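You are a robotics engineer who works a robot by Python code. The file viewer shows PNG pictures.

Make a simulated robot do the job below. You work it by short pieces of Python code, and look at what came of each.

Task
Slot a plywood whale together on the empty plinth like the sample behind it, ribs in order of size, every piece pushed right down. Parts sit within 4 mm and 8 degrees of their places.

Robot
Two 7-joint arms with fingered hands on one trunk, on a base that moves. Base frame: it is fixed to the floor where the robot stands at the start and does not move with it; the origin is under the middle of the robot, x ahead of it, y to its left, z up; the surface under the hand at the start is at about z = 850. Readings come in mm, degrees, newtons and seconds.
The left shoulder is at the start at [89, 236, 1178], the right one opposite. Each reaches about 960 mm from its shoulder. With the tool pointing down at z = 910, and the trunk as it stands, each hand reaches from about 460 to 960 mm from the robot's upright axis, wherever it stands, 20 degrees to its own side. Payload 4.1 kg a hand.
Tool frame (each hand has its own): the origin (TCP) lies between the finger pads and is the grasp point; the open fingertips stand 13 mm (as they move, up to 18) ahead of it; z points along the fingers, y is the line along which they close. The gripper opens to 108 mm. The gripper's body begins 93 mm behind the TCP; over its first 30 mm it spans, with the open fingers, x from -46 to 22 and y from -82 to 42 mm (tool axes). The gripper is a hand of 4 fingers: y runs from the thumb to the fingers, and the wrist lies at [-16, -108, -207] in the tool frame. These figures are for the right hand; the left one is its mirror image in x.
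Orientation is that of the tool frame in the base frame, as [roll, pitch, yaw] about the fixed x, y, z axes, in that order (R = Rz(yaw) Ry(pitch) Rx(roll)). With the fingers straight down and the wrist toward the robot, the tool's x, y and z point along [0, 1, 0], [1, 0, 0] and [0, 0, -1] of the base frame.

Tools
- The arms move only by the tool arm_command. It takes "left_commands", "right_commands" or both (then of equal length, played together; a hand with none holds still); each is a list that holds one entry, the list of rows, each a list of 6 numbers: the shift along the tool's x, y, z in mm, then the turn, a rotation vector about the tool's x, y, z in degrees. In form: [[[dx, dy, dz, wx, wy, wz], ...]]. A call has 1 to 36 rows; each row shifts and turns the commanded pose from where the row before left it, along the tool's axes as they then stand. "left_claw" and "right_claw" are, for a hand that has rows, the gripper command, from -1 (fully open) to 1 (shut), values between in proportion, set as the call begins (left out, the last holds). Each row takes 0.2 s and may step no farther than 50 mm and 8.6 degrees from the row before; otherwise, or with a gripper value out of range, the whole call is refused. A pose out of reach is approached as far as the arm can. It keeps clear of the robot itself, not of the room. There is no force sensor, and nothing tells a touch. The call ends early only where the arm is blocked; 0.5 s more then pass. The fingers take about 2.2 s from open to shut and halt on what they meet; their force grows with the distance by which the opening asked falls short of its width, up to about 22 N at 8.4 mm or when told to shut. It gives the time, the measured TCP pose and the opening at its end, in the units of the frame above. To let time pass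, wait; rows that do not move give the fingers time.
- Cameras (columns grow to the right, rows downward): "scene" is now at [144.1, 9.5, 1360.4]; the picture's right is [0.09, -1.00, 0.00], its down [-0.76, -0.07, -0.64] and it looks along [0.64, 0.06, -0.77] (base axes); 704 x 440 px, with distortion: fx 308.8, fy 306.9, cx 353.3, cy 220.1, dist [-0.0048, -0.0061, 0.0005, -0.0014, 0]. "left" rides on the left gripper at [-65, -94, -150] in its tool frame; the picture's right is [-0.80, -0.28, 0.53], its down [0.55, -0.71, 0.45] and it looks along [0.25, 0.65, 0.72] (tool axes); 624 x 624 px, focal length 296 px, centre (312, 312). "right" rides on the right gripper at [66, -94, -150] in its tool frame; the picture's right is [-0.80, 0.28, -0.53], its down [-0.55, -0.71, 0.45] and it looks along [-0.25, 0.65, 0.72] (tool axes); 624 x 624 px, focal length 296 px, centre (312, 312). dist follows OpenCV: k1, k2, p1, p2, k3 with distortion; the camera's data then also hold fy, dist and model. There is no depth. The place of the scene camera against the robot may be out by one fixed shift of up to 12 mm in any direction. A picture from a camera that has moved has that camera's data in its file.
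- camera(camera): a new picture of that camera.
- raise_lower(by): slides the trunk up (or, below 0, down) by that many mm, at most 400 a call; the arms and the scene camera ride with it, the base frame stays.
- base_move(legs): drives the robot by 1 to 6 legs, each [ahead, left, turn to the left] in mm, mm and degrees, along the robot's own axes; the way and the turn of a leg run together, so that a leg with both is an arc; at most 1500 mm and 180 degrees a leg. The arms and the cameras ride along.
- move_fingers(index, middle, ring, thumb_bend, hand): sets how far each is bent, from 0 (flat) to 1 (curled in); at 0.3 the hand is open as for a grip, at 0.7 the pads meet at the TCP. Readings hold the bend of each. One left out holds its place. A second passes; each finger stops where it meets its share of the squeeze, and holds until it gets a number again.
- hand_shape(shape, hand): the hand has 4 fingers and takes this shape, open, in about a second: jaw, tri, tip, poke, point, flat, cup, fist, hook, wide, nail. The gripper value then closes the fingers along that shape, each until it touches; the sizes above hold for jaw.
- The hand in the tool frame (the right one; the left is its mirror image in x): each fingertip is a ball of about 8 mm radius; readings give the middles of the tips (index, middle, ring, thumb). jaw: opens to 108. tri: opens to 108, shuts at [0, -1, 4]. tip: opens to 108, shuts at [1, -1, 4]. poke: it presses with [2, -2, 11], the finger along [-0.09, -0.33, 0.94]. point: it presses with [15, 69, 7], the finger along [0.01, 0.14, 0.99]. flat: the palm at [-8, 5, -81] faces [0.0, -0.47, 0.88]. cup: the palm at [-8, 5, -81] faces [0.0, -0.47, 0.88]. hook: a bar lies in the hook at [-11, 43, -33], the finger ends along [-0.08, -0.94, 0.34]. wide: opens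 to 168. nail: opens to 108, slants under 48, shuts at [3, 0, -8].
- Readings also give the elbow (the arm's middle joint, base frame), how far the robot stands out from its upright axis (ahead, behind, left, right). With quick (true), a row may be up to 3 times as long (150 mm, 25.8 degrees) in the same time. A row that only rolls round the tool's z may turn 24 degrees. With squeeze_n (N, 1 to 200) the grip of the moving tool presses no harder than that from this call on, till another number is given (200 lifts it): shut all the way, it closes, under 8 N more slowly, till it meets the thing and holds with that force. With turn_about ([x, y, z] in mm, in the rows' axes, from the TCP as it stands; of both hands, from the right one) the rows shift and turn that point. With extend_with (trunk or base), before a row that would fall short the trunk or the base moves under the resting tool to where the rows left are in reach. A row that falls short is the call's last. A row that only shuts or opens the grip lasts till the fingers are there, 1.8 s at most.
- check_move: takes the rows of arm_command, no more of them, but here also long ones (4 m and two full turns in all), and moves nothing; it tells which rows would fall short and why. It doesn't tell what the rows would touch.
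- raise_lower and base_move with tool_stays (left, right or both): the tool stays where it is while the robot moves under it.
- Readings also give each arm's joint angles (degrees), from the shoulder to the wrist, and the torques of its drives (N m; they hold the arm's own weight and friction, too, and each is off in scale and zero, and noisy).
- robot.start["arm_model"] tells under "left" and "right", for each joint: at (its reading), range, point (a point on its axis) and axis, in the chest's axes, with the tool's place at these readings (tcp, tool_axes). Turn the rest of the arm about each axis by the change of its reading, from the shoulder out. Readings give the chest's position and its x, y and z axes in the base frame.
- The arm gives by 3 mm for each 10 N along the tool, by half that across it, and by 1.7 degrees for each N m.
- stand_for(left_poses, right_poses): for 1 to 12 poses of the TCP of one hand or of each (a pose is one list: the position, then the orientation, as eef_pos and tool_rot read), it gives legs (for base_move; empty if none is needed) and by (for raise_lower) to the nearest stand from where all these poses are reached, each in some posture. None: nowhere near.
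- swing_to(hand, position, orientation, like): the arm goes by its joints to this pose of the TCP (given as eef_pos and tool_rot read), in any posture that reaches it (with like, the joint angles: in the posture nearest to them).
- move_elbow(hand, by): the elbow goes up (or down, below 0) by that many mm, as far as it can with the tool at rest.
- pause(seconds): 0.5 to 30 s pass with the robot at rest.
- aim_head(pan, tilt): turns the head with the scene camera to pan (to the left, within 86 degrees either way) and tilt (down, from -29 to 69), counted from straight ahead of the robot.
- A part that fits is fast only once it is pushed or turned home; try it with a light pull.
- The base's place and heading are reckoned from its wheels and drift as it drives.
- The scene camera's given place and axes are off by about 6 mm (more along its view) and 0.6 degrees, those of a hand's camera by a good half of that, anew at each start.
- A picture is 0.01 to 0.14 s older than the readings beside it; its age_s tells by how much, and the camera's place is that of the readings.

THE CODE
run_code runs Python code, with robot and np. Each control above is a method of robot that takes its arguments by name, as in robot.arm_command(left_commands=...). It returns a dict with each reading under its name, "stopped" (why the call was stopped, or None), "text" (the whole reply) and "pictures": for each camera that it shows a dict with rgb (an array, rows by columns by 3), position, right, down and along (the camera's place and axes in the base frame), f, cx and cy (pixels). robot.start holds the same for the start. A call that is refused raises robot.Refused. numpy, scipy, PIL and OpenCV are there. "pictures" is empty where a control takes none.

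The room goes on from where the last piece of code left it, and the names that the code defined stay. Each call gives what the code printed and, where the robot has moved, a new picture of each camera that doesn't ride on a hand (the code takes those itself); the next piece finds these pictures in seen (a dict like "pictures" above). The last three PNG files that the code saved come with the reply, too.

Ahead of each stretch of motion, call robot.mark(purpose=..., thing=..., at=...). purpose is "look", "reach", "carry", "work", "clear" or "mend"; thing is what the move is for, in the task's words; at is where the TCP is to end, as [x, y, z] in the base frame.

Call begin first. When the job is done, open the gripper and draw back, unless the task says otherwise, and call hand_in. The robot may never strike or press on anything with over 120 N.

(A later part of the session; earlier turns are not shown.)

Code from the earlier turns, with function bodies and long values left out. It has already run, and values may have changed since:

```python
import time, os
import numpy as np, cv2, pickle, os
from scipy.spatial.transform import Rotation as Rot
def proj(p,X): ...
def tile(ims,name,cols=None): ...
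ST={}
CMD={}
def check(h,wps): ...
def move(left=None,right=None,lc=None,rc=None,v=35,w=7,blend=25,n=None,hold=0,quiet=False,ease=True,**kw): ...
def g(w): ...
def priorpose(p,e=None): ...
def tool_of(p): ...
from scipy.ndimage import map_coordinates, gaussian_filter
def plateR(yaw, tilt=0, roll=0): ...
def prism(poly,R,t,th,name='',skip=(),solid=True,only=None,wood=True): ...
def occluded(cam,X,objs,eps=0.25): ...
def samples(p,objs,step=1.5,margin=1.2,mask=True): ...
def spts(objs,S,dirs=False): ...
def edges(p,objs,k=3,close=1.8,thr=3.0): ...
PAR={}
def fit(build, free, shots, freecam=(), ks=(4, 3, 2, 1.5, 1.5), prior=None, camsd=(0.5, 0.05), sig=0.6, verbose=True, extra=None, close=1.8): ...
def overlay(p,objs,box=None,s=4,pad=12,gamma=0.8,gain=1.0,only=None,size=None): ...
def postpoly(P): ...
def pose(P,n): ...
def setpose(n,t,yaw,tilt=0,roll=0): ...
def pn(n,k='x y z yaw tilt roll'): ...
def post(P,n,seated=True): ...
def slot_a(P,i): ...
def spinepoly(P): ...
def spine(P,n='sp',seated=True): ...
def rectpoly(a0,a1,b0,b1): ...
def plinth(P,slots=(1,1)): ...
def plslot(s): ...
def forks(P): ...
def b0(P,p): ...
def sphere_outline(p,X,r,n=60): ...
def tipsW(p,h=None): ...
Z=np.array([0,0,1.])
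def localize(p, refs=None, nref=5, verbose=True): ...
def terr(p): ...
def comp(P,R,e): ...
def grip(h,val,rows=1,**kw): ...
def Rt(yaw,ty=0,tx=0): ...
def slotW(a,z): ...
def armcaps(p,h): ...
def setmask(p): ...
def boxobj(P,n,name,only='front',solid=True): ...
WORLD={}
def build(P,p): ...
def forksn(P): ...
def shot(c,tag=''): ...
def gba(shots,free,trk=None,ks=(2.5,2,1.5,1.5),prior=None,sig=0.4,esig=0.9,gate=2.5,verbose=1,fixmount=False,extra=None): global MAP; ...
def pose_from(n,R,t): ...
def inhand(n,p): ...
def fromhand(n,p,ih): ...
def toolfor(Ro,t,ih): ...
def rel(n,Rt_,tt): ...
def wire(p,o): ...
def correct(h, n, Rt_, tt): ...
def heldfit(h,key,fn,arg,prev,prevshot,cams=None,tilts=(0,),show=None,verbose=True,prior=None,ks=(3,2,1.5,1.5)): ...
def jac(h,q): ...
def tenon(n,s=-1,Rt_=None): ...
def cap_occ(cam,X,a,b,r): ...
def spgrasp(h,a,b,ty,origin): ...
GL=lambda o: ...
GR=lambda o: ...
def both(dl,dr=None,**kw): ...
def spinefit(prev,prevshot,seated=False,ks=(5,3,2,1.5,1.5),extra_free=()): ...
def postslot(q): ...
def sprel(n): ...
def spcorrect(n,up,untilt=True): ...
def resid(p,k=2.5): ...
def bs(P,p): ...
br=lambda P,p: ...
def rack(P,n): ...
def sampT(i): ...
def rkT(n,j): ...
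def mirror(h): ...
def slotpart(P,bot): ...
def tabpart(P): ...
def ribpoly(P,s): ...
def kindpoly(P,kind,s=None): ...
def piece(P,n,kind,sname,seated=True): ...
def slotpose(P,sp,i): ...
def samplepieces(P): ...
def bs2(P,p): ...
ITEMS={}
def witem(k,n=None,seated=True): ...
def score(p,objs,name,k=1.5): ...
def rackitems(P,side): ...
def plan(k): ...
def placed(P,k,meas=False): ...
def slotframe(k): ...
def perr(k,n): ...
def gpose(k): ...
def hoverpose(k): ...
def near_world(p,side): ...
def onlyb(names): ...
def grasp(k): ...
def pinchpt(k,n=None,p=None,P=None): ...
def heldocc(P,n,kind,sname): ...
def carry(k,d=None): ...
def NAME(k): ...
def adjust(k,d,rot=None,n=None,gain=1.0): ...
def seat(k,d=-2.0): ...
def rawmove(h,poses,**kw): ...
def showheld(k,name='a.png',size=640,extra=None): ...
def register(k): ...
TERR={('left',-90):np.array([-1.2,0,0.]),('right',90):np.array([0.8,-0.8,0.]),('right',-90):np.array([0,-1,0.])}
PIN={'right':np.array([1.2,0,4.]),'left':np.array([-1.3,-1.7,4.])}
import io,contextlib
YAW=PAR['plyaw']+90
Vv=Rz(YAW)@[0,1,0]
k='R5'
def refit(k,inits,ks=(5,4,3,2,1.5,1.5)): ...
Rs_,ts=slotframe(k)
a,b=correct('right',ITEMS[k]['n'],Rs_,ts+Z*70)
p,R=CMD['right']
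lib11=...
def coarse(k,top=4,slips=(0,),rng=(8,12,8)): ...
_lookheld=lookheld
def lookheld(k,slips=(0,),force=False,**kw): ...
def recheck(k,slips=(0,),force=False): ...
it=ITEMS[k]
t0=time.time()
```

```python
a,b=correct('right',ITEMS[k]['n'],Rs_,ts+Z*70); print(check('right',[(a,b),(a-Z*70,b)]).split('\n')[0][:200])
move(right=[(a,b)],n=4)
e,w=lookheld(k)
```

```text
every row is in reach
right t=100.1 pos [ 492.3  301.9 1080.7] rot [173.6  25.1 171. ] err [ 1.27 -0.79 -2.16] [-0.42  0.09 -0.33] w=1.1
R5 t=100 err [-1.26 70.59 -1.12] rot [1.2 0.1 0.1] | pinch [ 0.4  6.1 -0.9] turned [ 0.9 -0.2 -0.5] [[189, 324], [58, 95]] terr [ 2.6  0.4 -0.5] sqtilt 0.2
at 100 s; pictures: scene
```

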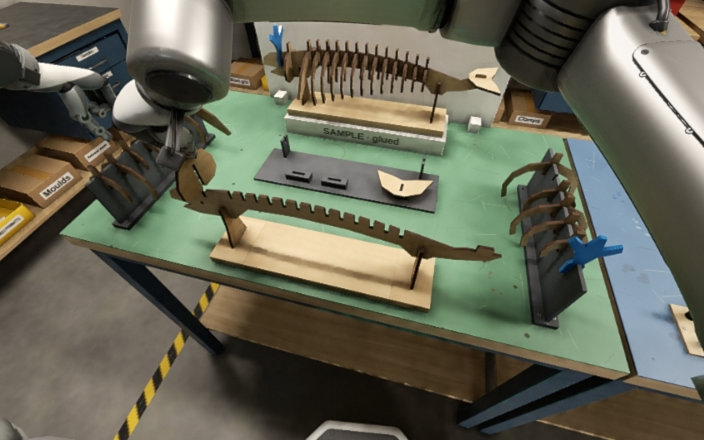

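```python
robot.mark(purpose='carry',thing='skull',at=[float(x) for x in CMD['right'][0]-Z*66])
p,R=CMD['right']; lat=Rs_@np.array([1.26,0,1.9])
rawmove('right',[(p+lat-Z*1,R),(p+lat-Z*3,R),(p+lat-Z*6,R),(p+lat-Z*9,R)])
e,w=lookheld(k,slips=(0,2,4))
```

```text
R5 t=101 err [-0.61 61.67  0.45] rot [1.  1.  0.2] | pinch [ 0.4  5.9 -0.6] turned [-0.3  0.9  0.1] [[222, 323], [51, 87]] terr [ 3.5  0.1 -0.6] sqtilt 0.1
at 101 s; pictures: scene
```

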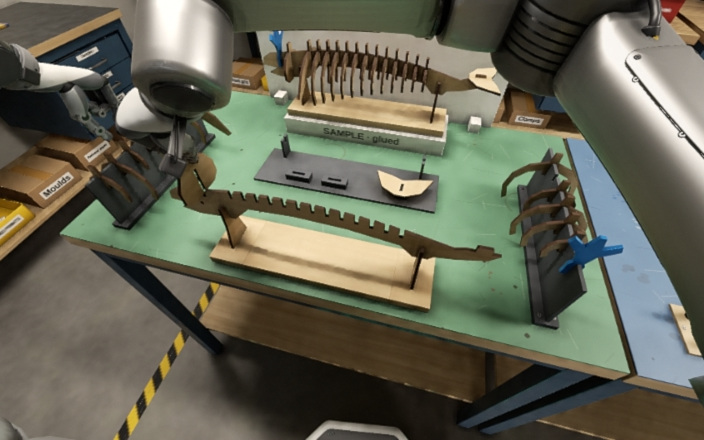

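```python
p,R=CMD['right']; lat=Rs_@np.array([0.6,0,-0.2])
rawmove('right',[(p+lat-Z*d,R) for d in(3,8,12,16,24,33,41)])
e,w=lookheld(k,slips=(0,2,4)); showheld(k)
```

```text
R5 t=103 err [-0.85 19.93 -0.59] rot [-1.2  2.8 -0.2] | pinch [ 0.7  6.6 -0.1] turned [-2.1  1.8 -0.2] [[154, 198], [23, 24]] terr [ 3.9 -1.3 -0.7] sqtilt -0.2
at 103 s; pictures: scene, a.png
```

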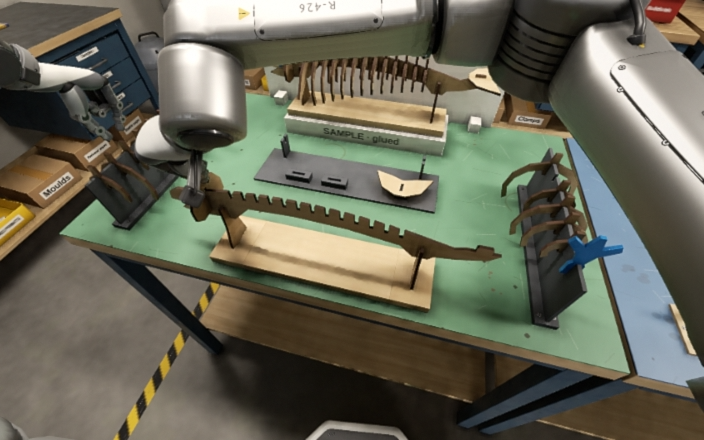

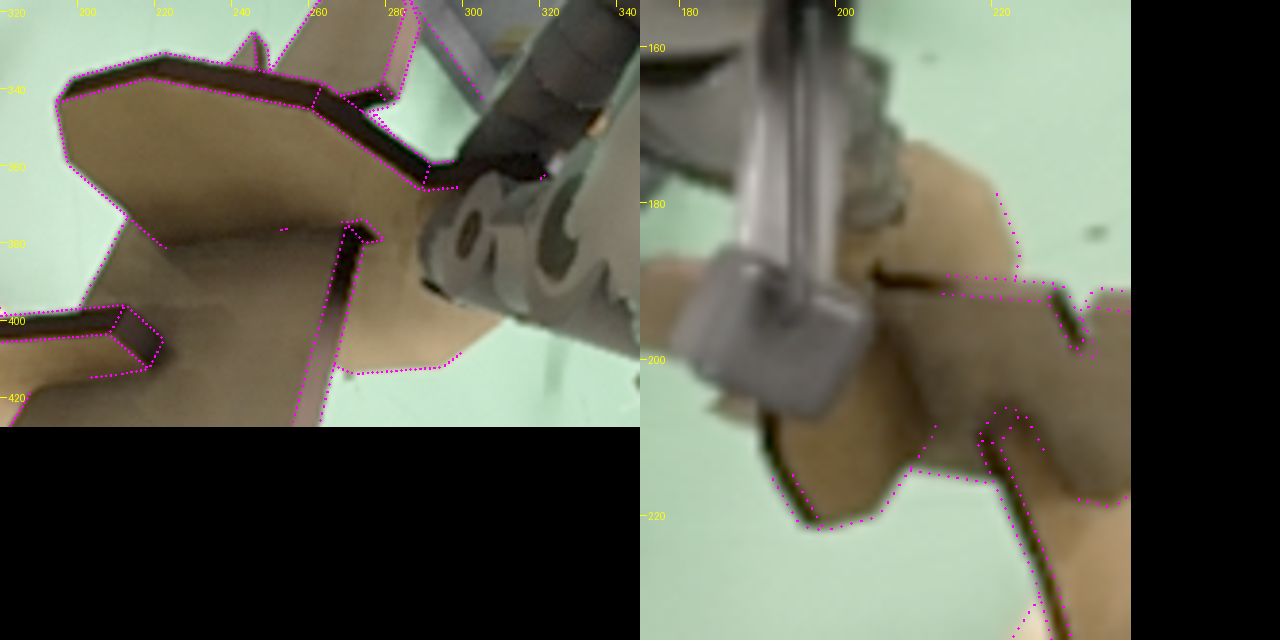

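```python
seat(k,d=5.5); e,w=lookheld(k,slips=(0,2,4),seated=True)
def release(k,wd=10,side=0.0,up=0.5):
    it=ITEMS[k]; h=it['h']; p,R=CMD[h]; robot.mark(purpose='clear',thing=NAME(k),at=[float(x) for x in p+Z*30])
    q=p+R[:,1]*side+Z*up
    rawmove(h,[(q,R),(q,R),(q,R)],**{h+'_claw':g(wd)})
def verify(k,ps=None,ks=(4,3,2,1.5,1.5),d0=0):
    it=ITEMS[k]; WORLD[k]=('placed',(k,True)); PAR[k+'ob']=d0; ps=ps or [shot(c_,'check '+k) for c_ in(it['h'],'scene')]
    for p in ps: near_world(p,'none'); p['world'][k]=WORLD[k]
    fr=[k+a+c_ for a in 'ow' for c_ in 'abn']; pr={f:(0,0.4 if f[-2]=='o' else 2.0) for f in fr}; pr[k+'ob']=(0,6)
    pr.update({f:(PAR[f],0.7 if f[-1] in 'xy' else 0.2 if f[-1]=='z' else 1.0 if f=='sqtilt' else 0.1) for f in pn('sq')})
    gba(ps,fr+pn('sq'),ks=ks,fixmount=True,verbose=0,prior=pr)
    print(k,'in slot: offset',np.array([PAR[f] for f in fr[:3]]),'rot',np.array([PAR[f] for f in fr[3:]]).round(1),[np.round(score(p,build(PAR,p),k)).astype(int).tolist() for p in ps])
    WORLD[k]=('placed',(k,False)); it['ps']=ps; return ps
def overtab(k,above=3):
    # commanded pose with the index tip over the top of the seated piece's tab
    it=ITEMS[k]; h=it['h']; p,R=CMD[h]; Rs_,ts=slotframe(k); top=62 if it['kind']=='spout' else 22.1
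    tip=np.array(ST[h+'_fingertips'][0],float); return ts+Rs_[:,1]*(top+7.5+above)-R@tip-terr(it['p'])[0],R
if e[1]<9:
    release(k); register(k); p,R=CMD['right']; a,b=overtab(k,6)
    robot.mark(purpose='work',thing='skull',at=[float(x) for x in a-Z*8])
    move(right=[(np.r_[p[:2],a[2]+1],R),(a,b)],v=12,blend=3,quiet=True)
    ps=verify(k); tile([overlay(p,build(PAR,p),only=[k],size=640,gamma=0.6,pad=25) for p in ps],'a.png')
```

```text
R5 t=105 err [-0.91  6.16  0.84] rot [-0.1  3.  -0.5] | pinch [0.5 6.2 0.2] turned [ 1.1  0.2 -0.7] [[142, 181], [16, 16]] terr [ 3.8  0.3 -0.4] sqtilt 0.2
R5 in slot: offset [ 0.18  2.01 -0.06] rot [1.8 0.6 2.7] [[95, 240], [13, 29]]
at 108 s; pictures: scene, a.png
```

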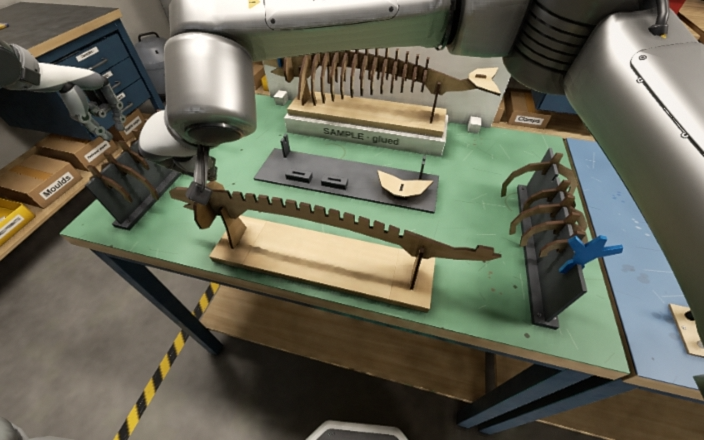

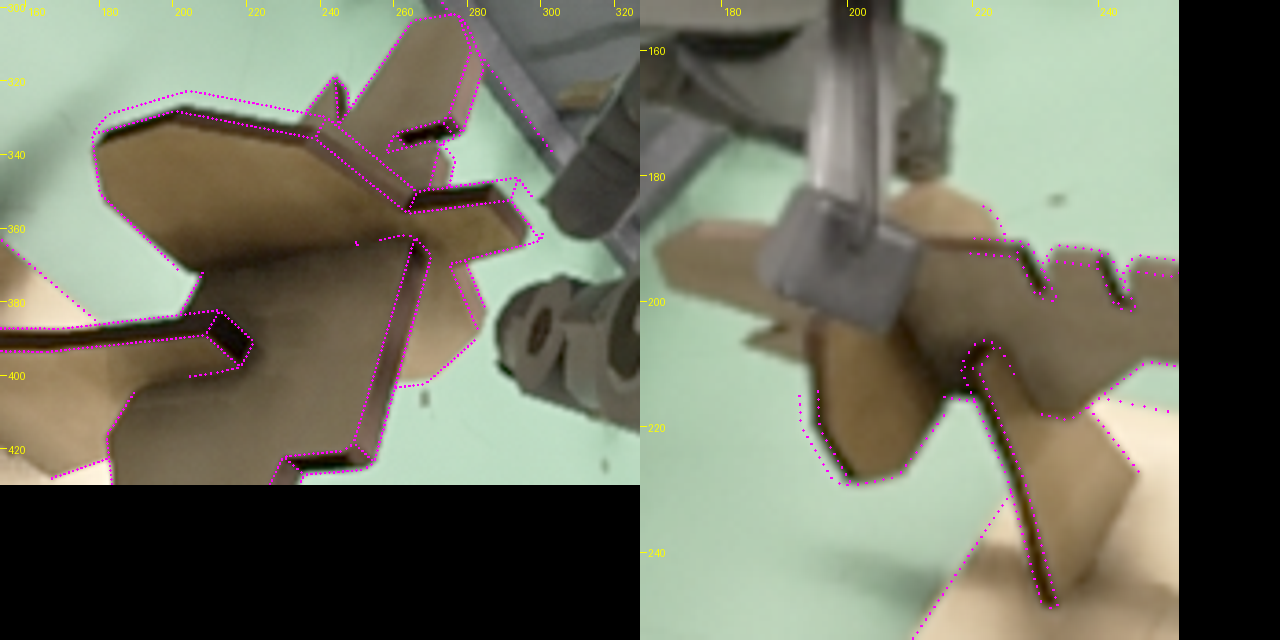

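```python
def verify(k,ps=None,inits=((0,0),(4,0),(-4,0)),quiet=False):
    it=ITEMS[k]; WORLD[k]=('placed',(k,False)); new=ps is None; ps=ps or [shot(c_,'check '+k) for c_ in(it['h'],'scene')]
    for p in ps: near_world(p,'none'); p['world'][k]=WORLD[k]
    if new:
        pr={f:(PAR[f],0.7 if f[-1] in 'xy' else 0.2 if f[-1]=='z' else 1.0 if f=='sqtilt' else 0.1) for f in pn('sq')}
        gba(ps,pn('sq'),ks=(4,3,2,1.5),fixmount=True,verbose=0,prior=pr)
    for p in ps: p['world'][k]=('placed',(k,True))
    fr=[k+a+c_ for a in 'ow' for c_ in 'abn']; pr={f:(0,0.4 if f[-2]=='o' else 2.0) for f in fr}; pr[k+'ob']=(0,6); pr[k+'wb']=(0,6); best=None
    for yw,d0 in inits:
        for f in fr: PAR[f]=0.
        PAR[k+'wb']=yw; PAR[k+'ob']=d0
        fit(onlyb([k]),fr,ps,ks=(3,2,2,1.5,1.5),verbose=False,prior=pr)
        sc=np.array([score(p,build(PAR,p),k) for p in ps]); v=sc[:,0].sum()-0.25*sc[:,1].sum()
        if best is None or v>best[0]: best=(v,sc,{f:PAR[f] for f in fr})
    PAR.update(best[2])
    if not quiet: print(k,'slot',it['i'],'offset',np.array([PAR[f] for f in fr[:3]]),'rot',np.array([PAR[f] for f in fr[3:]]).round(1),best[1].round().astype(int).tolist())
    for p in ps: p['world'][k]=WORLD[k]
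    it['vs']=ps; return ps
def showplaced(k,name='a.png',size=560):
    ims=[]
    for p in ITEMS[k]['vs']:
        p['world'][k]=('placed',(k,True)); ims.append(overlay(p,build(PAR,p),only=[k],size=size,gamma=0.6,pad=22)); p['world'][k]=('placed',(k,False))
    tile(ims,name)
ps=verify(k,ps); showplaced(k)
```

```text
R5 slot 1 offset [-0.16  0.18  0.26] rot [-0.1  2.7 -0.3] [[149, 236], [23, 26]]
at 108 s; pictures: a.png
```

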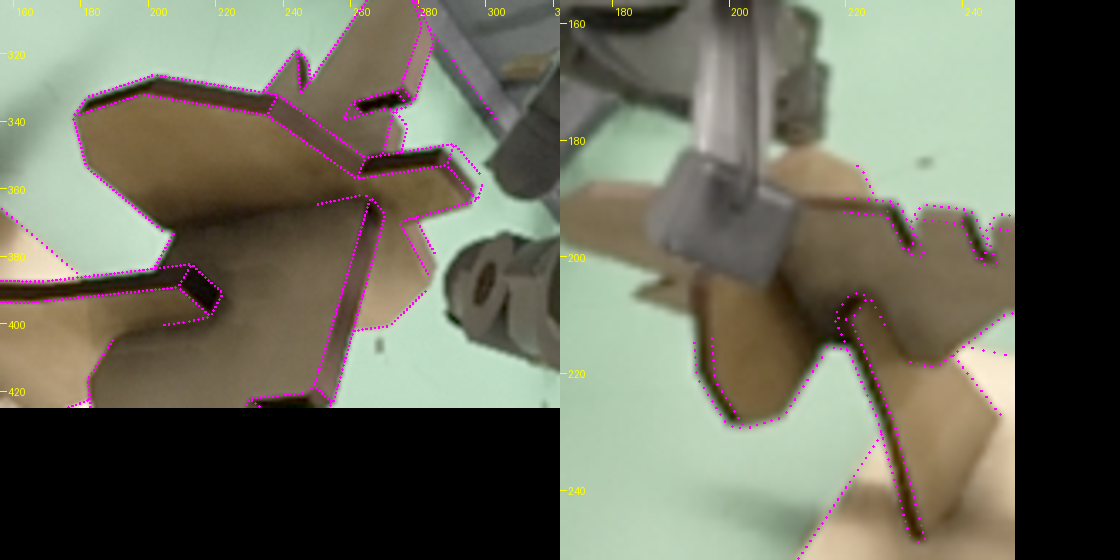

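```python
def goto(k,frm=None):
    it=ITEMS[k]; h=it['h']; p,R=CMD[h]; a,b=hoverpose(k)
    robot.mark(purpose='reach',thing=NAME(k),at=[float(x) for x in gpose(k)[0]])
    zs=1095 if ITEMS['R0'].get('done') and h=='left' else 1075
    w=[(np.r_[p[:2],max(zs,p[2]+12)],R),(np.r_[a[:2],max(zs-5,a[2]+22)],b),(a,b)]
    return w
k='R0'
w=goto(k); print(check('right',w+plan(k)[1:]).split('\n')[0][:200])
move(right=w,rc=g(15),v=38,w=7.5,blend=22)
q=grasp(k)
overlay(q,build(PAR,q),(170,280,370,450),4,gamma=0.6).save('a.png')
```

```text
every row is in reach
right t=112.6 pos [ 416.4 -300.3 1064.8] rot [-179.6   26.2   80.3] err [-0.39 -1.25  2.62] [-0.14  0.39 -0.25] w=16.0
hover R0 terr [-0.82 -1.22  3.88] moved [-0.08  0.    0.  ] (237, 0.19)
gripped: pinch in piece [-0.96 32.45  0.41] tilt/roll -1.6 0.3 [1.1, 9.3, 4.8] [1.0, -10.2, 2.1] (152, 0.3)
at 116 s; pictures: scene, a.png
```

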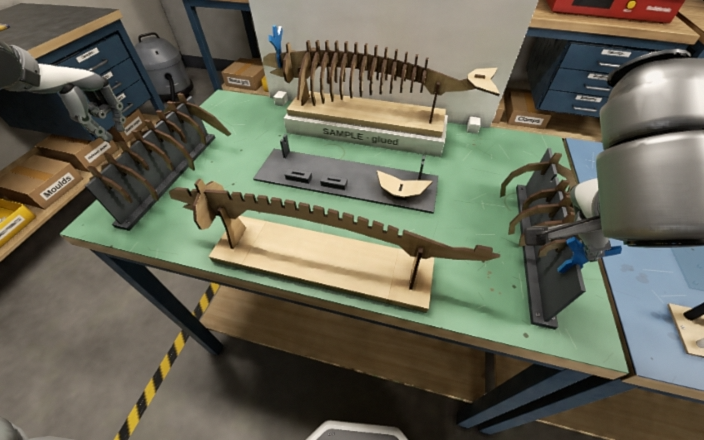

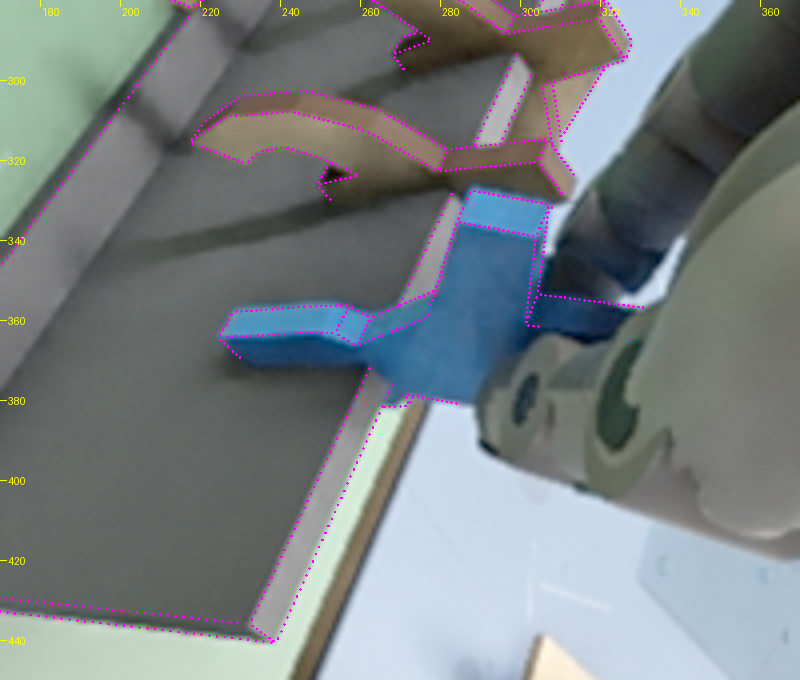

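```python
TERR['right',90]=np.array([2.3,1.0,-1.5])
carry(k,d=45)
e,w=lookheld(k); showheld(k,size=560)
```

```text
R0 t=121 err [-0.61 45.71 -3.5 ] rot [2.7 0.3 0.4] | pinch [-0.4 33.3  0.6] turned [ 4.3 -0.1 -0.6] [[108, 208], [28, 73]] terr [2.4 0.6 0.1] sqtilt 0.2
at 121 s; pictures: scene, a.png
```

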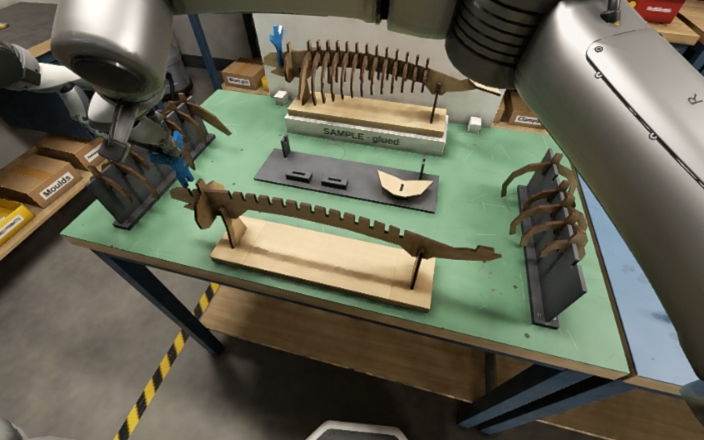

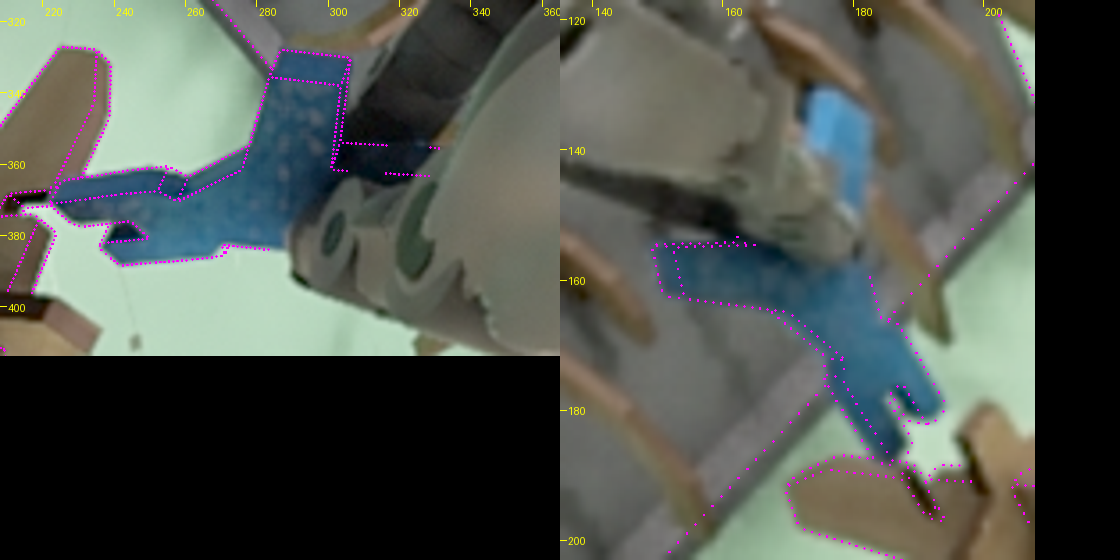

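```python
adjust(k,36); e,w=lookheld(k)
def enter(k,d):
    it=ITEMS[k]; h=it['h']; e,w=perr(k,it['n']); Rs_,ts=slotframe(k); p,R=CMD[h]
    R_,t_=pose(PAR,it['n']); eb=(Rs_.T@(t_-R_[:,1]*it['bot']-ts))[2]
    lat=Rs_@np.array([-e[0],0,-(e[2]+eb)/2]); D=e[1]-d; gap=max(e[1]-it['bot'],0)
    zs=[min(1,gap*0.3),min(max(gap,1)+0.5,D*0.4)]; m=int(np.ceil((D-zs[-1])/6)); zs+=list(np.linspace(zs[-1],D,m+1)[1:])
    rawmove(h,[(p+lat-Z*z,R) for z in zs])
if max(abs(e[0]),abs(e[2]))<2.2 and e[1]>33.5:
    enter(k,20); e,w=lookheld(k,slips=(0,2,4,6,8,10,12))
```

```text
R0 t=122 err [-0.85 34.11 -1.17] rot [0.3 0.5 0.4] | pinch [-0.6 33.4  0.7] turned [0.4 0.2 0.5] [[110, 220], [23, 58]] terr [ 3.8 -0.4 -1.8] sqtilt 0.2
R0 t=124 err [ 0.34 21.92 -0.85] rot [0.5 0.6 0.5] | pinch [-0.6 33.4  0.7] turned [0.2 0.2 0.1] [[117, 207], [20, 50]] terr [ 3.5 -1.1  0.2] sqtilt 0.2
at 124 s; pictures: scene
```

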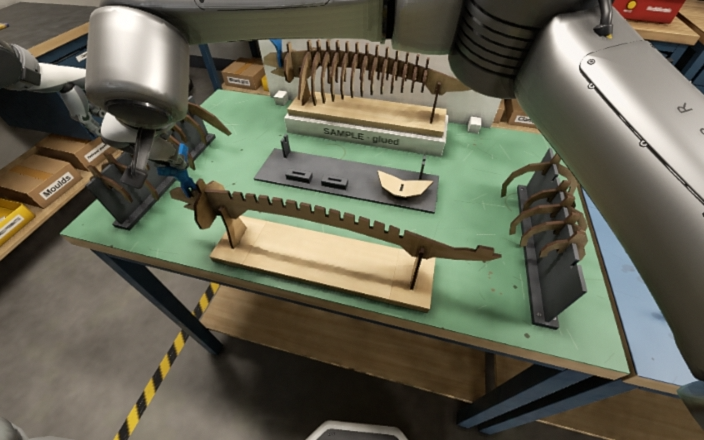

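```python
enter(k,13); e,w=lookheld(k,slips=(0,2,4))
if e[1]<14.8:
    seat(k,d=1.5); e,w=lookheld(k,slips=(0,2,4),seated=True)
showheld(k,size=560)
```

```text
R0 t=125 err [-0.25 14.36  2.33] rot [-4.  -0.2 -0. ] | pinch [-0.6 32.5  0.7] turned [-3.7 -0.2 -0.3] [[108, 189], [17, 42]] terr [ 3.7 -0.6 -0.1] sqtilt -0.0
R0 t=126 err [-1.24  4.12  0.41] rot [-2.3 -0.6  0.6] | pinch [-0.2 28.9  0.4] turned [ 2.1 -0.1  0.6] [[93, 183], [11, 24]] terr [ 4.5 -1.  -1.5] sqtilt 0.0
at 126 s; pictures: scene, a.png
```

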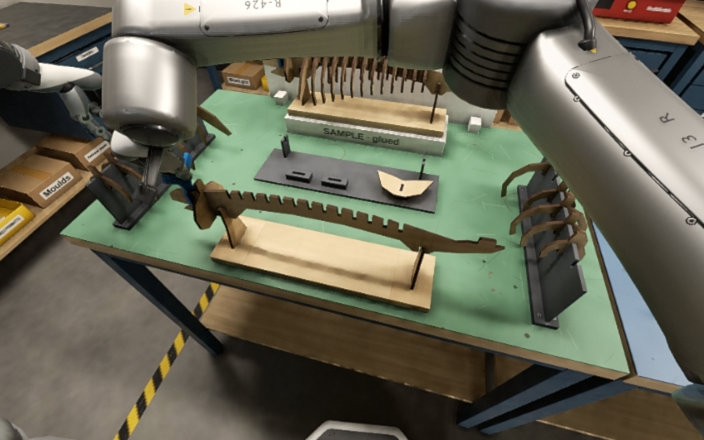

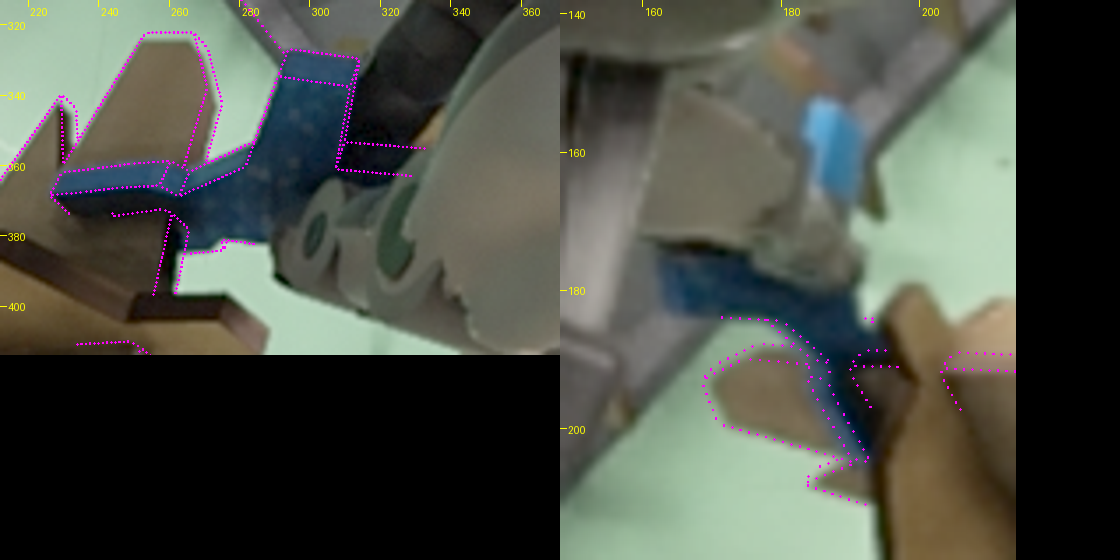

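```python
ps=ITEMS[k]['ps']; SQ0={f:PAR[f] for f in pn('sq')}; best=None
PAR.update({'st'+f[2:]:PAR[f] for f in pn('sq')})
for p in ps: p['world']['spine']=('spine',('st',True)); p['position'],p['R']=priorpose(p)
R,t=pose(PAR,'sq'); pv=t+R[:,1]*40
for ang in(1,1.5,2,2.5):
    D=Rot.from_rotvec(R[:,2]*ang,degrees=True).as_matrix(); pose_from('st',D@R,pv+D@(t-pv))
    fit(onlyb(['st']),pn('st'),ps,ks=(3,2,1.5),verbose=False); sc=np.array([score(p,build(PAR,p),'st') for p in ps]); print(ang,PAR['stroll'],sc.round().tolist())
    if best is None or sc[:,0].sum()>best[0]: best=(sc[:,0].sum(),{f:PAR[f] for f in pn('st')})
PAR.update(best[1]); gba(ps,pn('st')+pn('q1','tilt')+pn('q2','tilt'),ks=(2,1.5,1.5),fixmount=True); print(sprel('st'))
overlay(ps[1],build(PAR,ps[1]),(160,160,520,300),5,gamma=0.7).save('a.png')
```

```text
1 3.090801868556823 [[279.0, 559.0], [397.0, 596.0]]
1.5 3.6147763946847196 [[159.0, 556.0], [247.0, 596.0]]
2 3.646047462618471 [[149.0, 557.0], [250.0, 596.0]]
2.5 3.822716631533493 [[128.0, 549.0], [227.0, 594.0]]
stx=489.86(0.23) sty=276.26(0.18) stz=915.36(0.30) styaw=-99.80(0.08) sttilt=0.32(0.15) stroll=2.87(0.10) q1tilt=0.44(0.08) q2tilt=1.05(0.30)
[[ -0.43 -15.73  -0.9 ]
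 [ -2.85   1.83  -0.04]]
at 126 s; pictures: a.png
```

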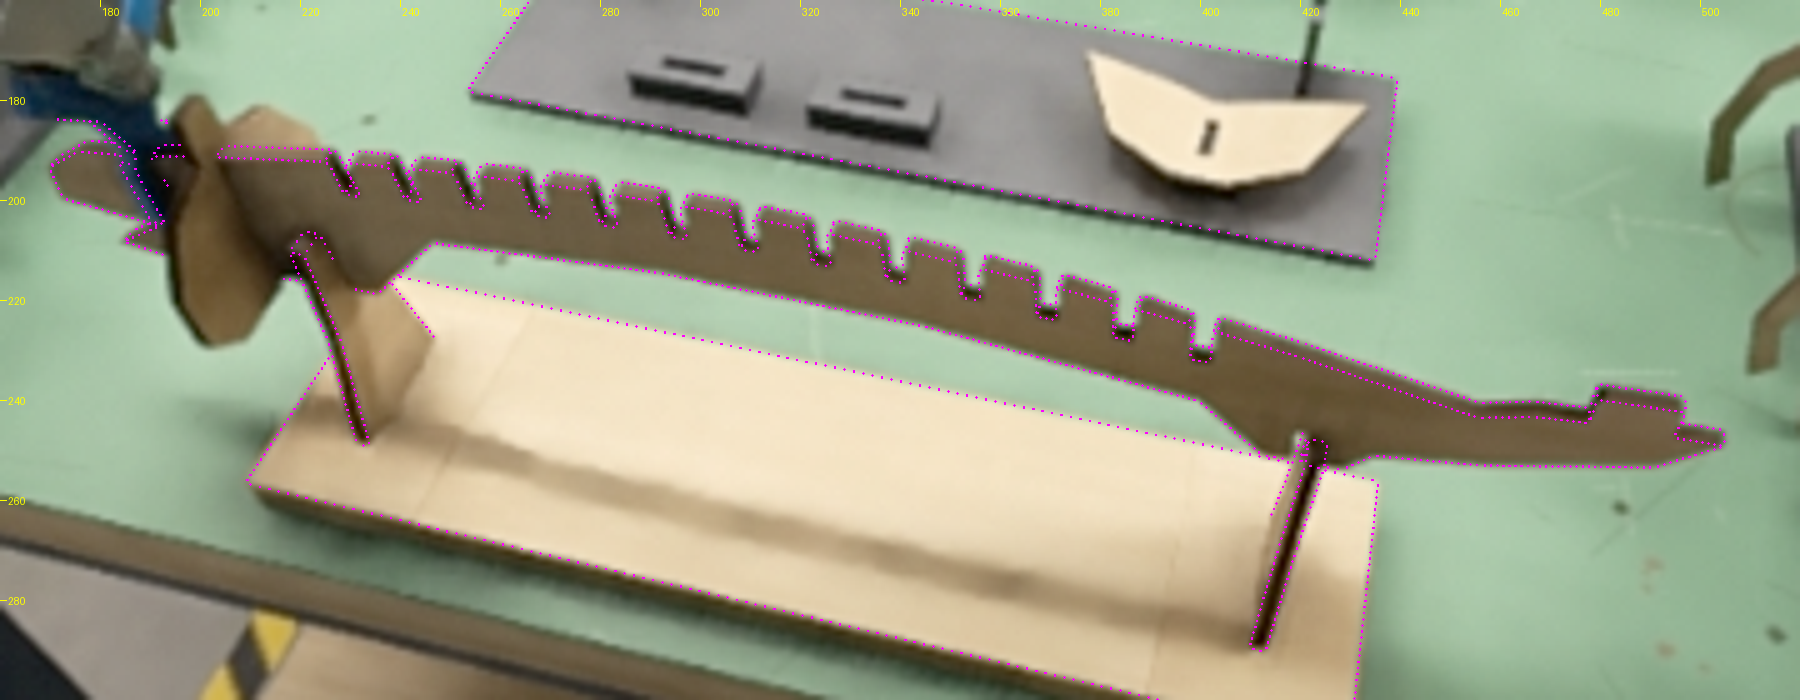

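```python
p,R=CMD['right']; robot.mark(purpose='mend',thing='spine',at=[float(x) for x in p+Z*5])
rawmove('right',[(p+Z*z,R) for z in np.linspace(0.7,4.6,7)])
def spinecheck(cams=('right','scene'),angs=(0,0.7,1.4,2.1,2.8),world=None):
    ps=[shot(c_,'spine check') for c_ in cams]; best=None
    for p in ps: near_world(p,'none'); p['world']['spine']=('spine',('st',True)); p['world'].update(world or {})
    R,t=pose(PAR,'sq'); pv=t+R[:,1]*40
    for ang in angs:
        D=Rot.from_rotvec(R[:,2]*ang,degrees=True).as_matrix(); pose_from('st',D@R,pv+D@(t-pv))
        fit(onlyb(['st']),pn('st'),ps,ks=(3,2,1.5),verbose=False); sc=np.array([score(p,build(PAR,p),'st') for p in ps])
        if best is None or sc[:,0].sum()>best[0]: best=(sc[:,0].sum(),{f:PAR[f] for f in pn('st')})
    PAR.update(best[1]); gba(ps,pn('st')+pn('q1','tilt')+pn('q2','tilt'),ks=(2,1.5,1.5),fixmount=True); print(sprel('st')); return ps
PAR['q2tilt']=0;PAR['q1tilt']=0
ps=spinecheck()
overlay(ps[1],build(PAR,ps[1]),(160,160,520,300),5,gamma=0.7).save('a.png')
```

```text
stx=488.82(0.25) sty=276.16(0.18) stz=916.59(0.28) styaw=-99.66(0.07) sttilt=0.25(0.13) stroll=2.71(0.09) q1tilt=0.87(0.10) q2tilt=1.01(0.29)
[[  0.52 -14.49   0.09]
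 [ -2.4    2.09   0.11]]
at 128 s; pictures: scene, a.png
```

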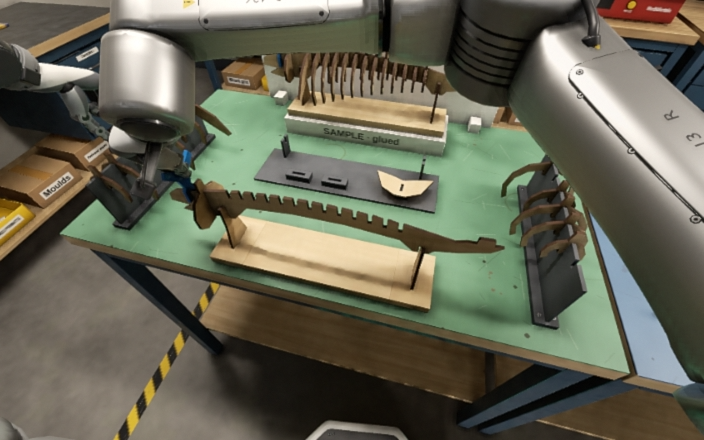

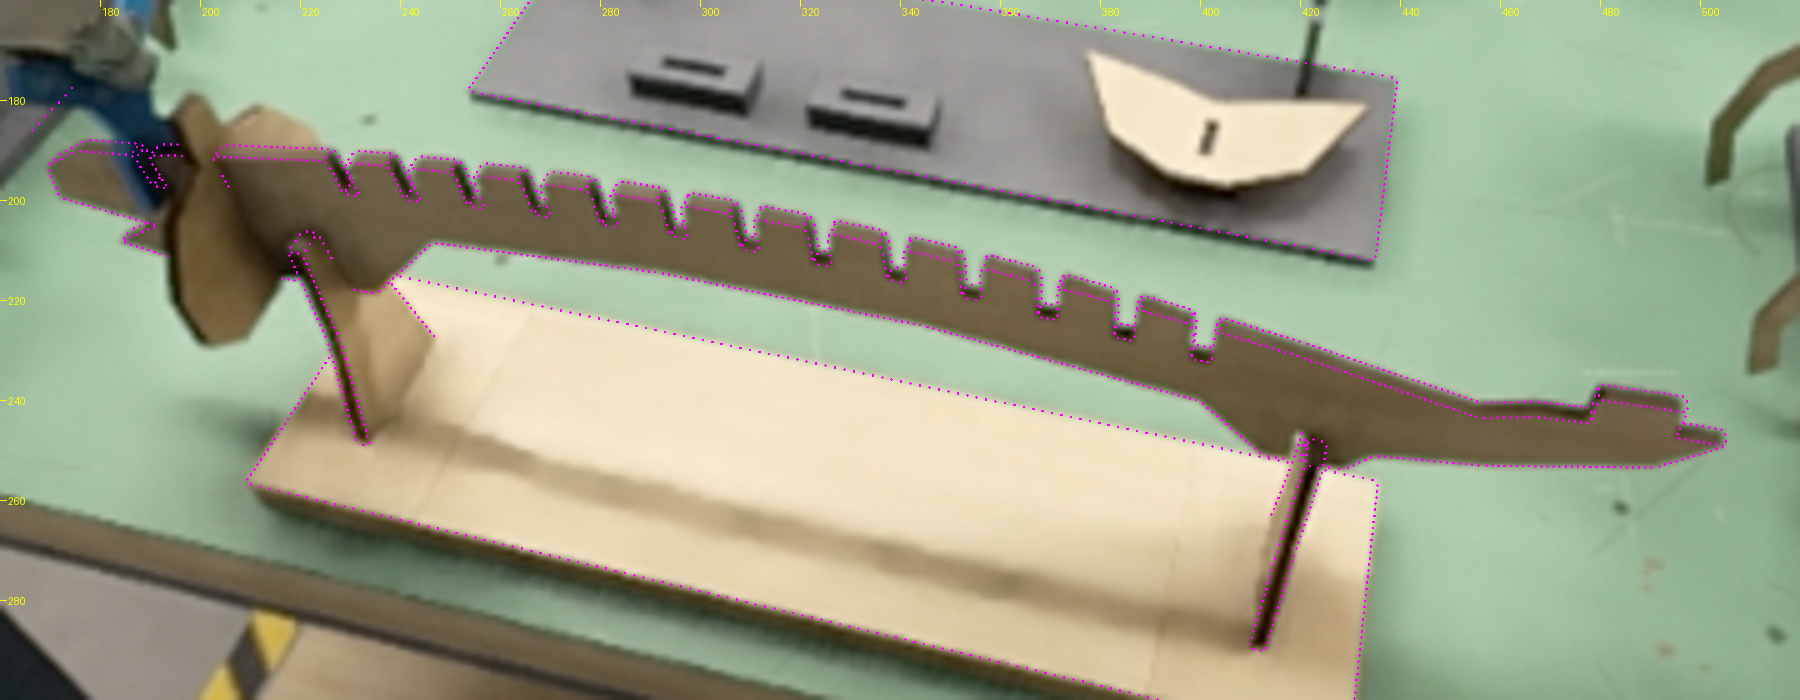

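```python
p,R=CMD['right']
rawmove('right',[(p-Z*z-Vv*v_,R) for z,v_ in((0.7,0.8),(1.2,1.8),(1.2,2.8),(1.2,3.8),(1.2,4.8))])
ps=spinecheck()
tile([overlay(ps[1],build(PAR,ps[1]),(385,220,465,300),7,gamma=0.7),overlay(ps[0],build(PAR,ps[0]),(180,300,340,460),3.5,gamma=0.6)],'a.png')
```

```text
stx=489.39(0.27) sty=275.64(0.17) stz=915.94(0.28) styaw=-99.72(0.07) sttilt=0.28(0.13) stroll=2.74(0.09) q1tilt=0.52(0.12) q2tilt=1.60(0.30)
[[  0.42 -15.15  -0.55]
 [ -2.86   1.65  -0.15]]
at 129 s; pictures: scene, a.png
```

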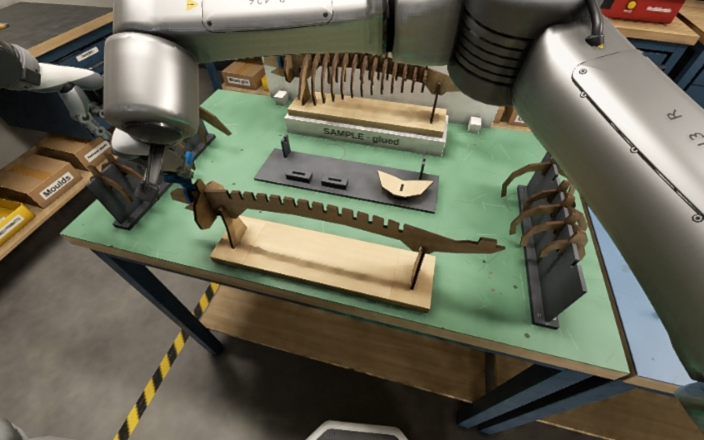

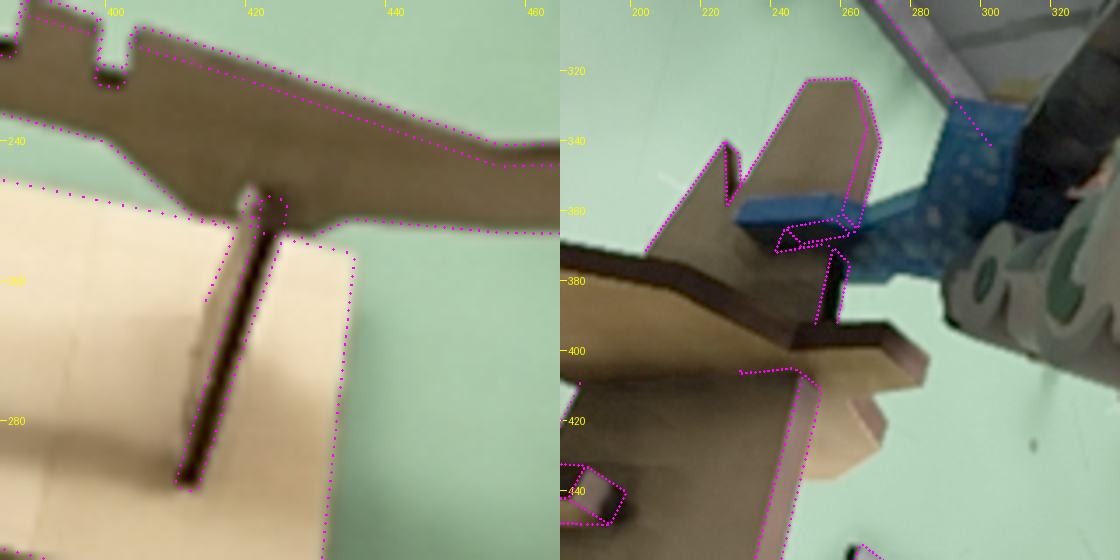

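```python
SQ0={f:PAR[f] for f in pn('sq')}
PAR.update({'sq'+f[2:]:PAR[f] for f in pn('st')})
e,w=lookheld(k,slips=(-4,-2,0,2,4),seated=True); showheld(k,size=560)
```

```text
R0 t=129 err [-0.    9.27  0.39] rot [-7.7  0.1  0.5] | pinch [-0.4 29.1  0.2] turned [-4.  -0.3 -0.3] [[98, 174], [12, 23]] terr [ 4.1  0.7 -1. ] sqtilt 0.3
at 129 s; pictures: a.png
```

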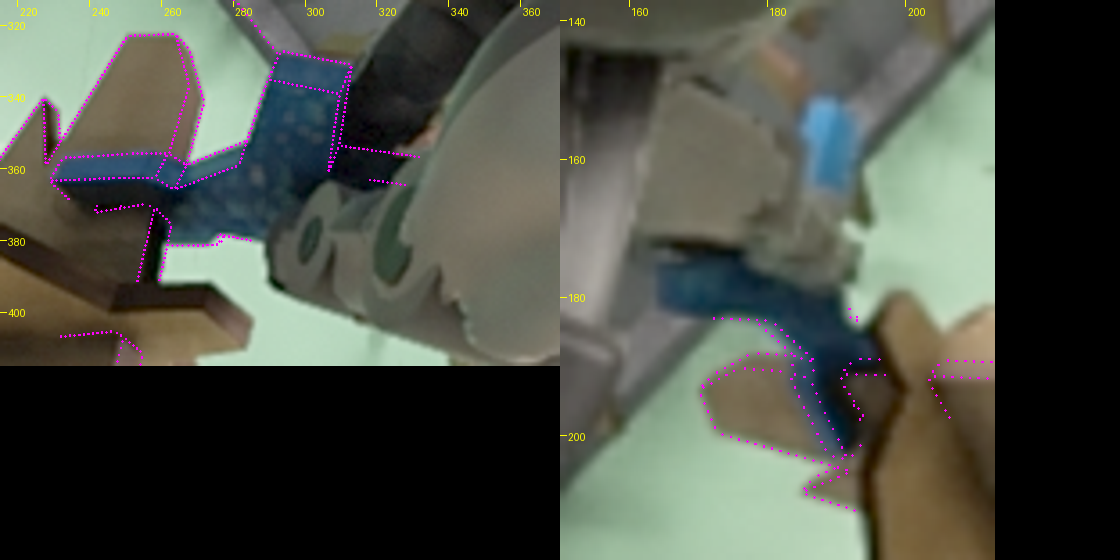

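```python
def pinchoff(k):
    it=ITEMS[k]; Rs_,ts=slotframe(k); R_,t_=pose(PAR,it['n']); return Rs_.T@(t_+R_@(pinchpt(k)*[0,1,0])-ts)
Rs_,ts=slotframe(k); po=pinchoff(k); print(po); p,R=CMD['right']; lat=-Rs_@(po*[1,0,1])
rawmove('right',[(p+lat*f+Z*z,R) for f,z in((0.3,0.3),(0.65,0.5),(1,0.3),(1,-1),(1,-3))])
e,w=lookheld(k,slips=(-2,0,2,4),seated=True,force=True); print(pinchoff(k))
```

```text
[-0.59 38.11 -5.68]
R0 t=131 err [-0.94  5.31  1.1 ] rot [-3.2  0.2 -0.6] | pinch [ 0.3 29.9 -0.1] turned [ 4.5  0.2 -1.2] [[95, 176], [12, 25]] terr [ 3.2 -0.9 -0.9] sqtilt 0.4
[-0.31 35.11 -1.48]
at 131 s; pictures: scene
```

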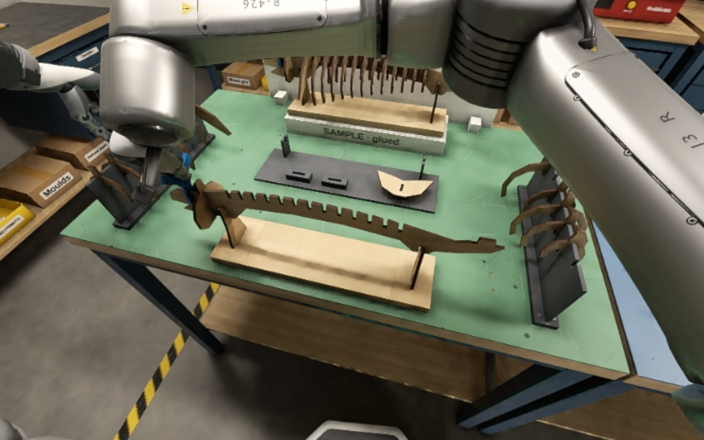

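```python
po=pinchoff(k); p,R=CMD['right']; lat=-Rs_@(po*[1,0,1])
rawmove('right',[(p+lat,R),(p+lat-Z*1.5,R)])
release(k,wd=13); register(k)
p,R=CMD['right']; move(right=[(p+Z*52,R)],v=18,quiet=True)
ps=spinecheck(); PAR.update({'sq'+f[2:]:PAR[f] for f in pn('st')})
ps=verify(k,inits=((0,0),(3,0),(-3,0),(0,3))); showplaced(k)
```

```text
stx=489.52(0.26) sty=277.17(0.19) stz=915.95(0.31) styaw=-99.66(0.08) sttilt=0.22(0.12) stroll=2.68(0.10) q1tilt=1.46(0.10) q2tilt=0.58(0.29)
[[  0.27 -15.11  -0.45]
 [ -2.88   1.26  -0.41]]
R0 slot 0 offset [ 0.19 -1.02  0.23] rot [0.3 0.5 0.8] [[196, 253], [63, 105]]
at 134 s; pictures: scene, a.png
```

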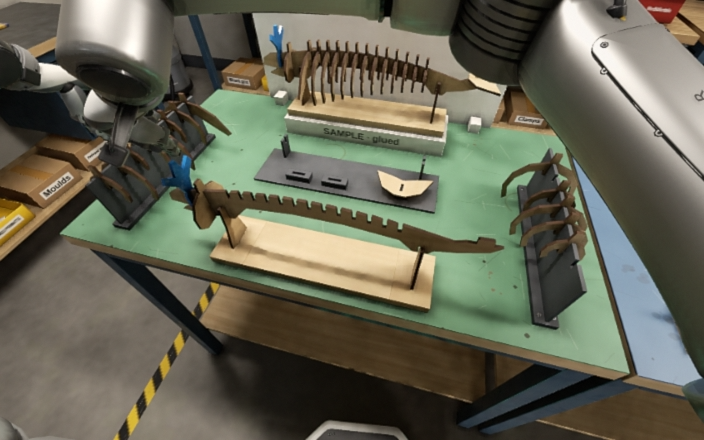

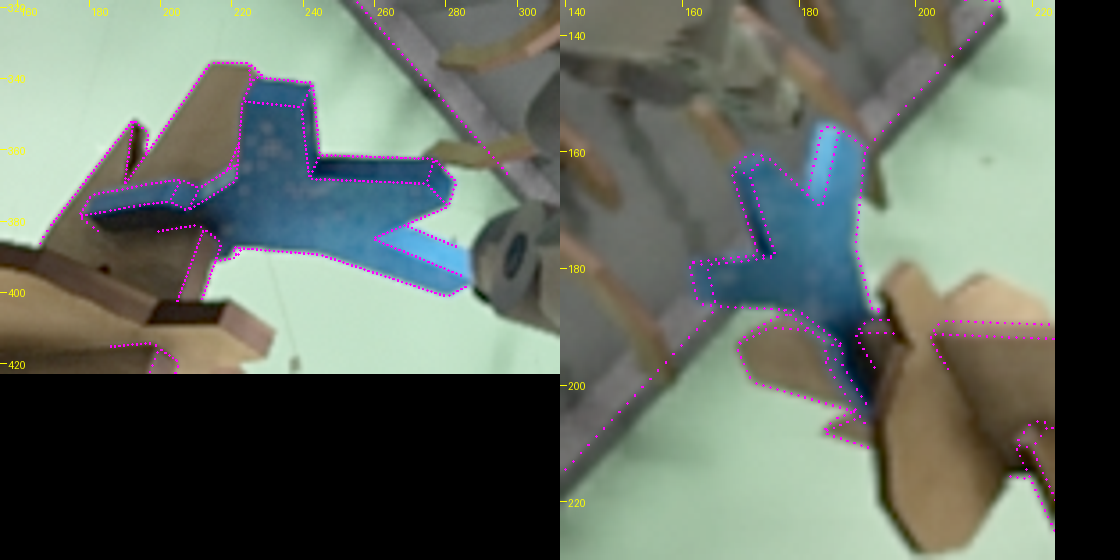

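```python
Rst,tst=pose(PAR,'st'); Rg=Rt(90+YAW,0); Gp=tst+Rst[:,0]*373+Rst[:,1]*57-Rg@PIN['right']
robot.mark(purpose='mend',thing='spine',at=[float(x) for x in Gp])
p,R=CMD['right']; w=[(p+Z*8-Vv*20,R),(Gp+Z*60,Rg),(Gp+Z*28,Rg)]; print(check('right',w).split('\n')[0])
move(right=w,rc=g(16),v=38,w=7.5,blend=20)
ps=spinecheck(angs=(0,)); e=terr(ps[0]); print(e)
Rst,tst=pose(PAR,'st'); Gp=tst+Rst[:,0]*373+Rst[:,1]*57-Rg@PIN['right']
move(right=[comp(Gp,Rg,(e[0],e[1]*0))],v=14,quiet=True)
grip('right',1,squeeze_n=2.2)
PAR.update({'sq'+f[2:]:PAR[f] for f in pn('st')}); ps=spinecheck(angs=(0,))
overlay(ps[0],build(PAR,ps[0]),(164,300,344,440),5,gamma=0.6).save('a.png')
```

```text
every row is in reach
right t=137.8 pos [ 428.8  -86.7 1023.6] rot [-179.8    0.3   80.3] err [1.83 1.94 1.27] [-0.26  0.25 -0.08] w=15.6
stx=489.84(0.28) sty=277.24(0.17) stz=915.81(0.36) styaw=-99.68(0.05) sttilt=0.28(0.11) stroll=2.65(0.07) q1tilt=1.24(0.39) q2tilt=0.38(0.12)
[[ -0.15 -15.26  -0.73]
 [ -2.69   0.92  -0.58]]
(array([1.71, 1.62, 1.18]), array([-0.19,  0.18, -0.07]))
right t=141.1 pos [426.4 -90.  993.6] rot [-180.     0.3   80.3] err [1.   0.21 0.8 ] [-0.3   0.05 -0.08] w=0.4 [[1.6, 8.9, 5.2], [-10.3, -3.9, -56.3], [-27.2, -7.2, -64.5], [0.3, -10.3, 2.9]] 
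stx=489.68(0.28) sty=278.09(0.17) stz=915.92(0.36) styaw=-99.82(0.05) sttilt=0.37(0.10) stroll=2.62(0.07) q1tilt=1.74(0.40) q2tilt=0.15(0.11)
[[ -0.24 -15.13  -0.4 ]
 [ -3.16   0.85   0.61]]
at 141 s; pictures: scene, a.png
```

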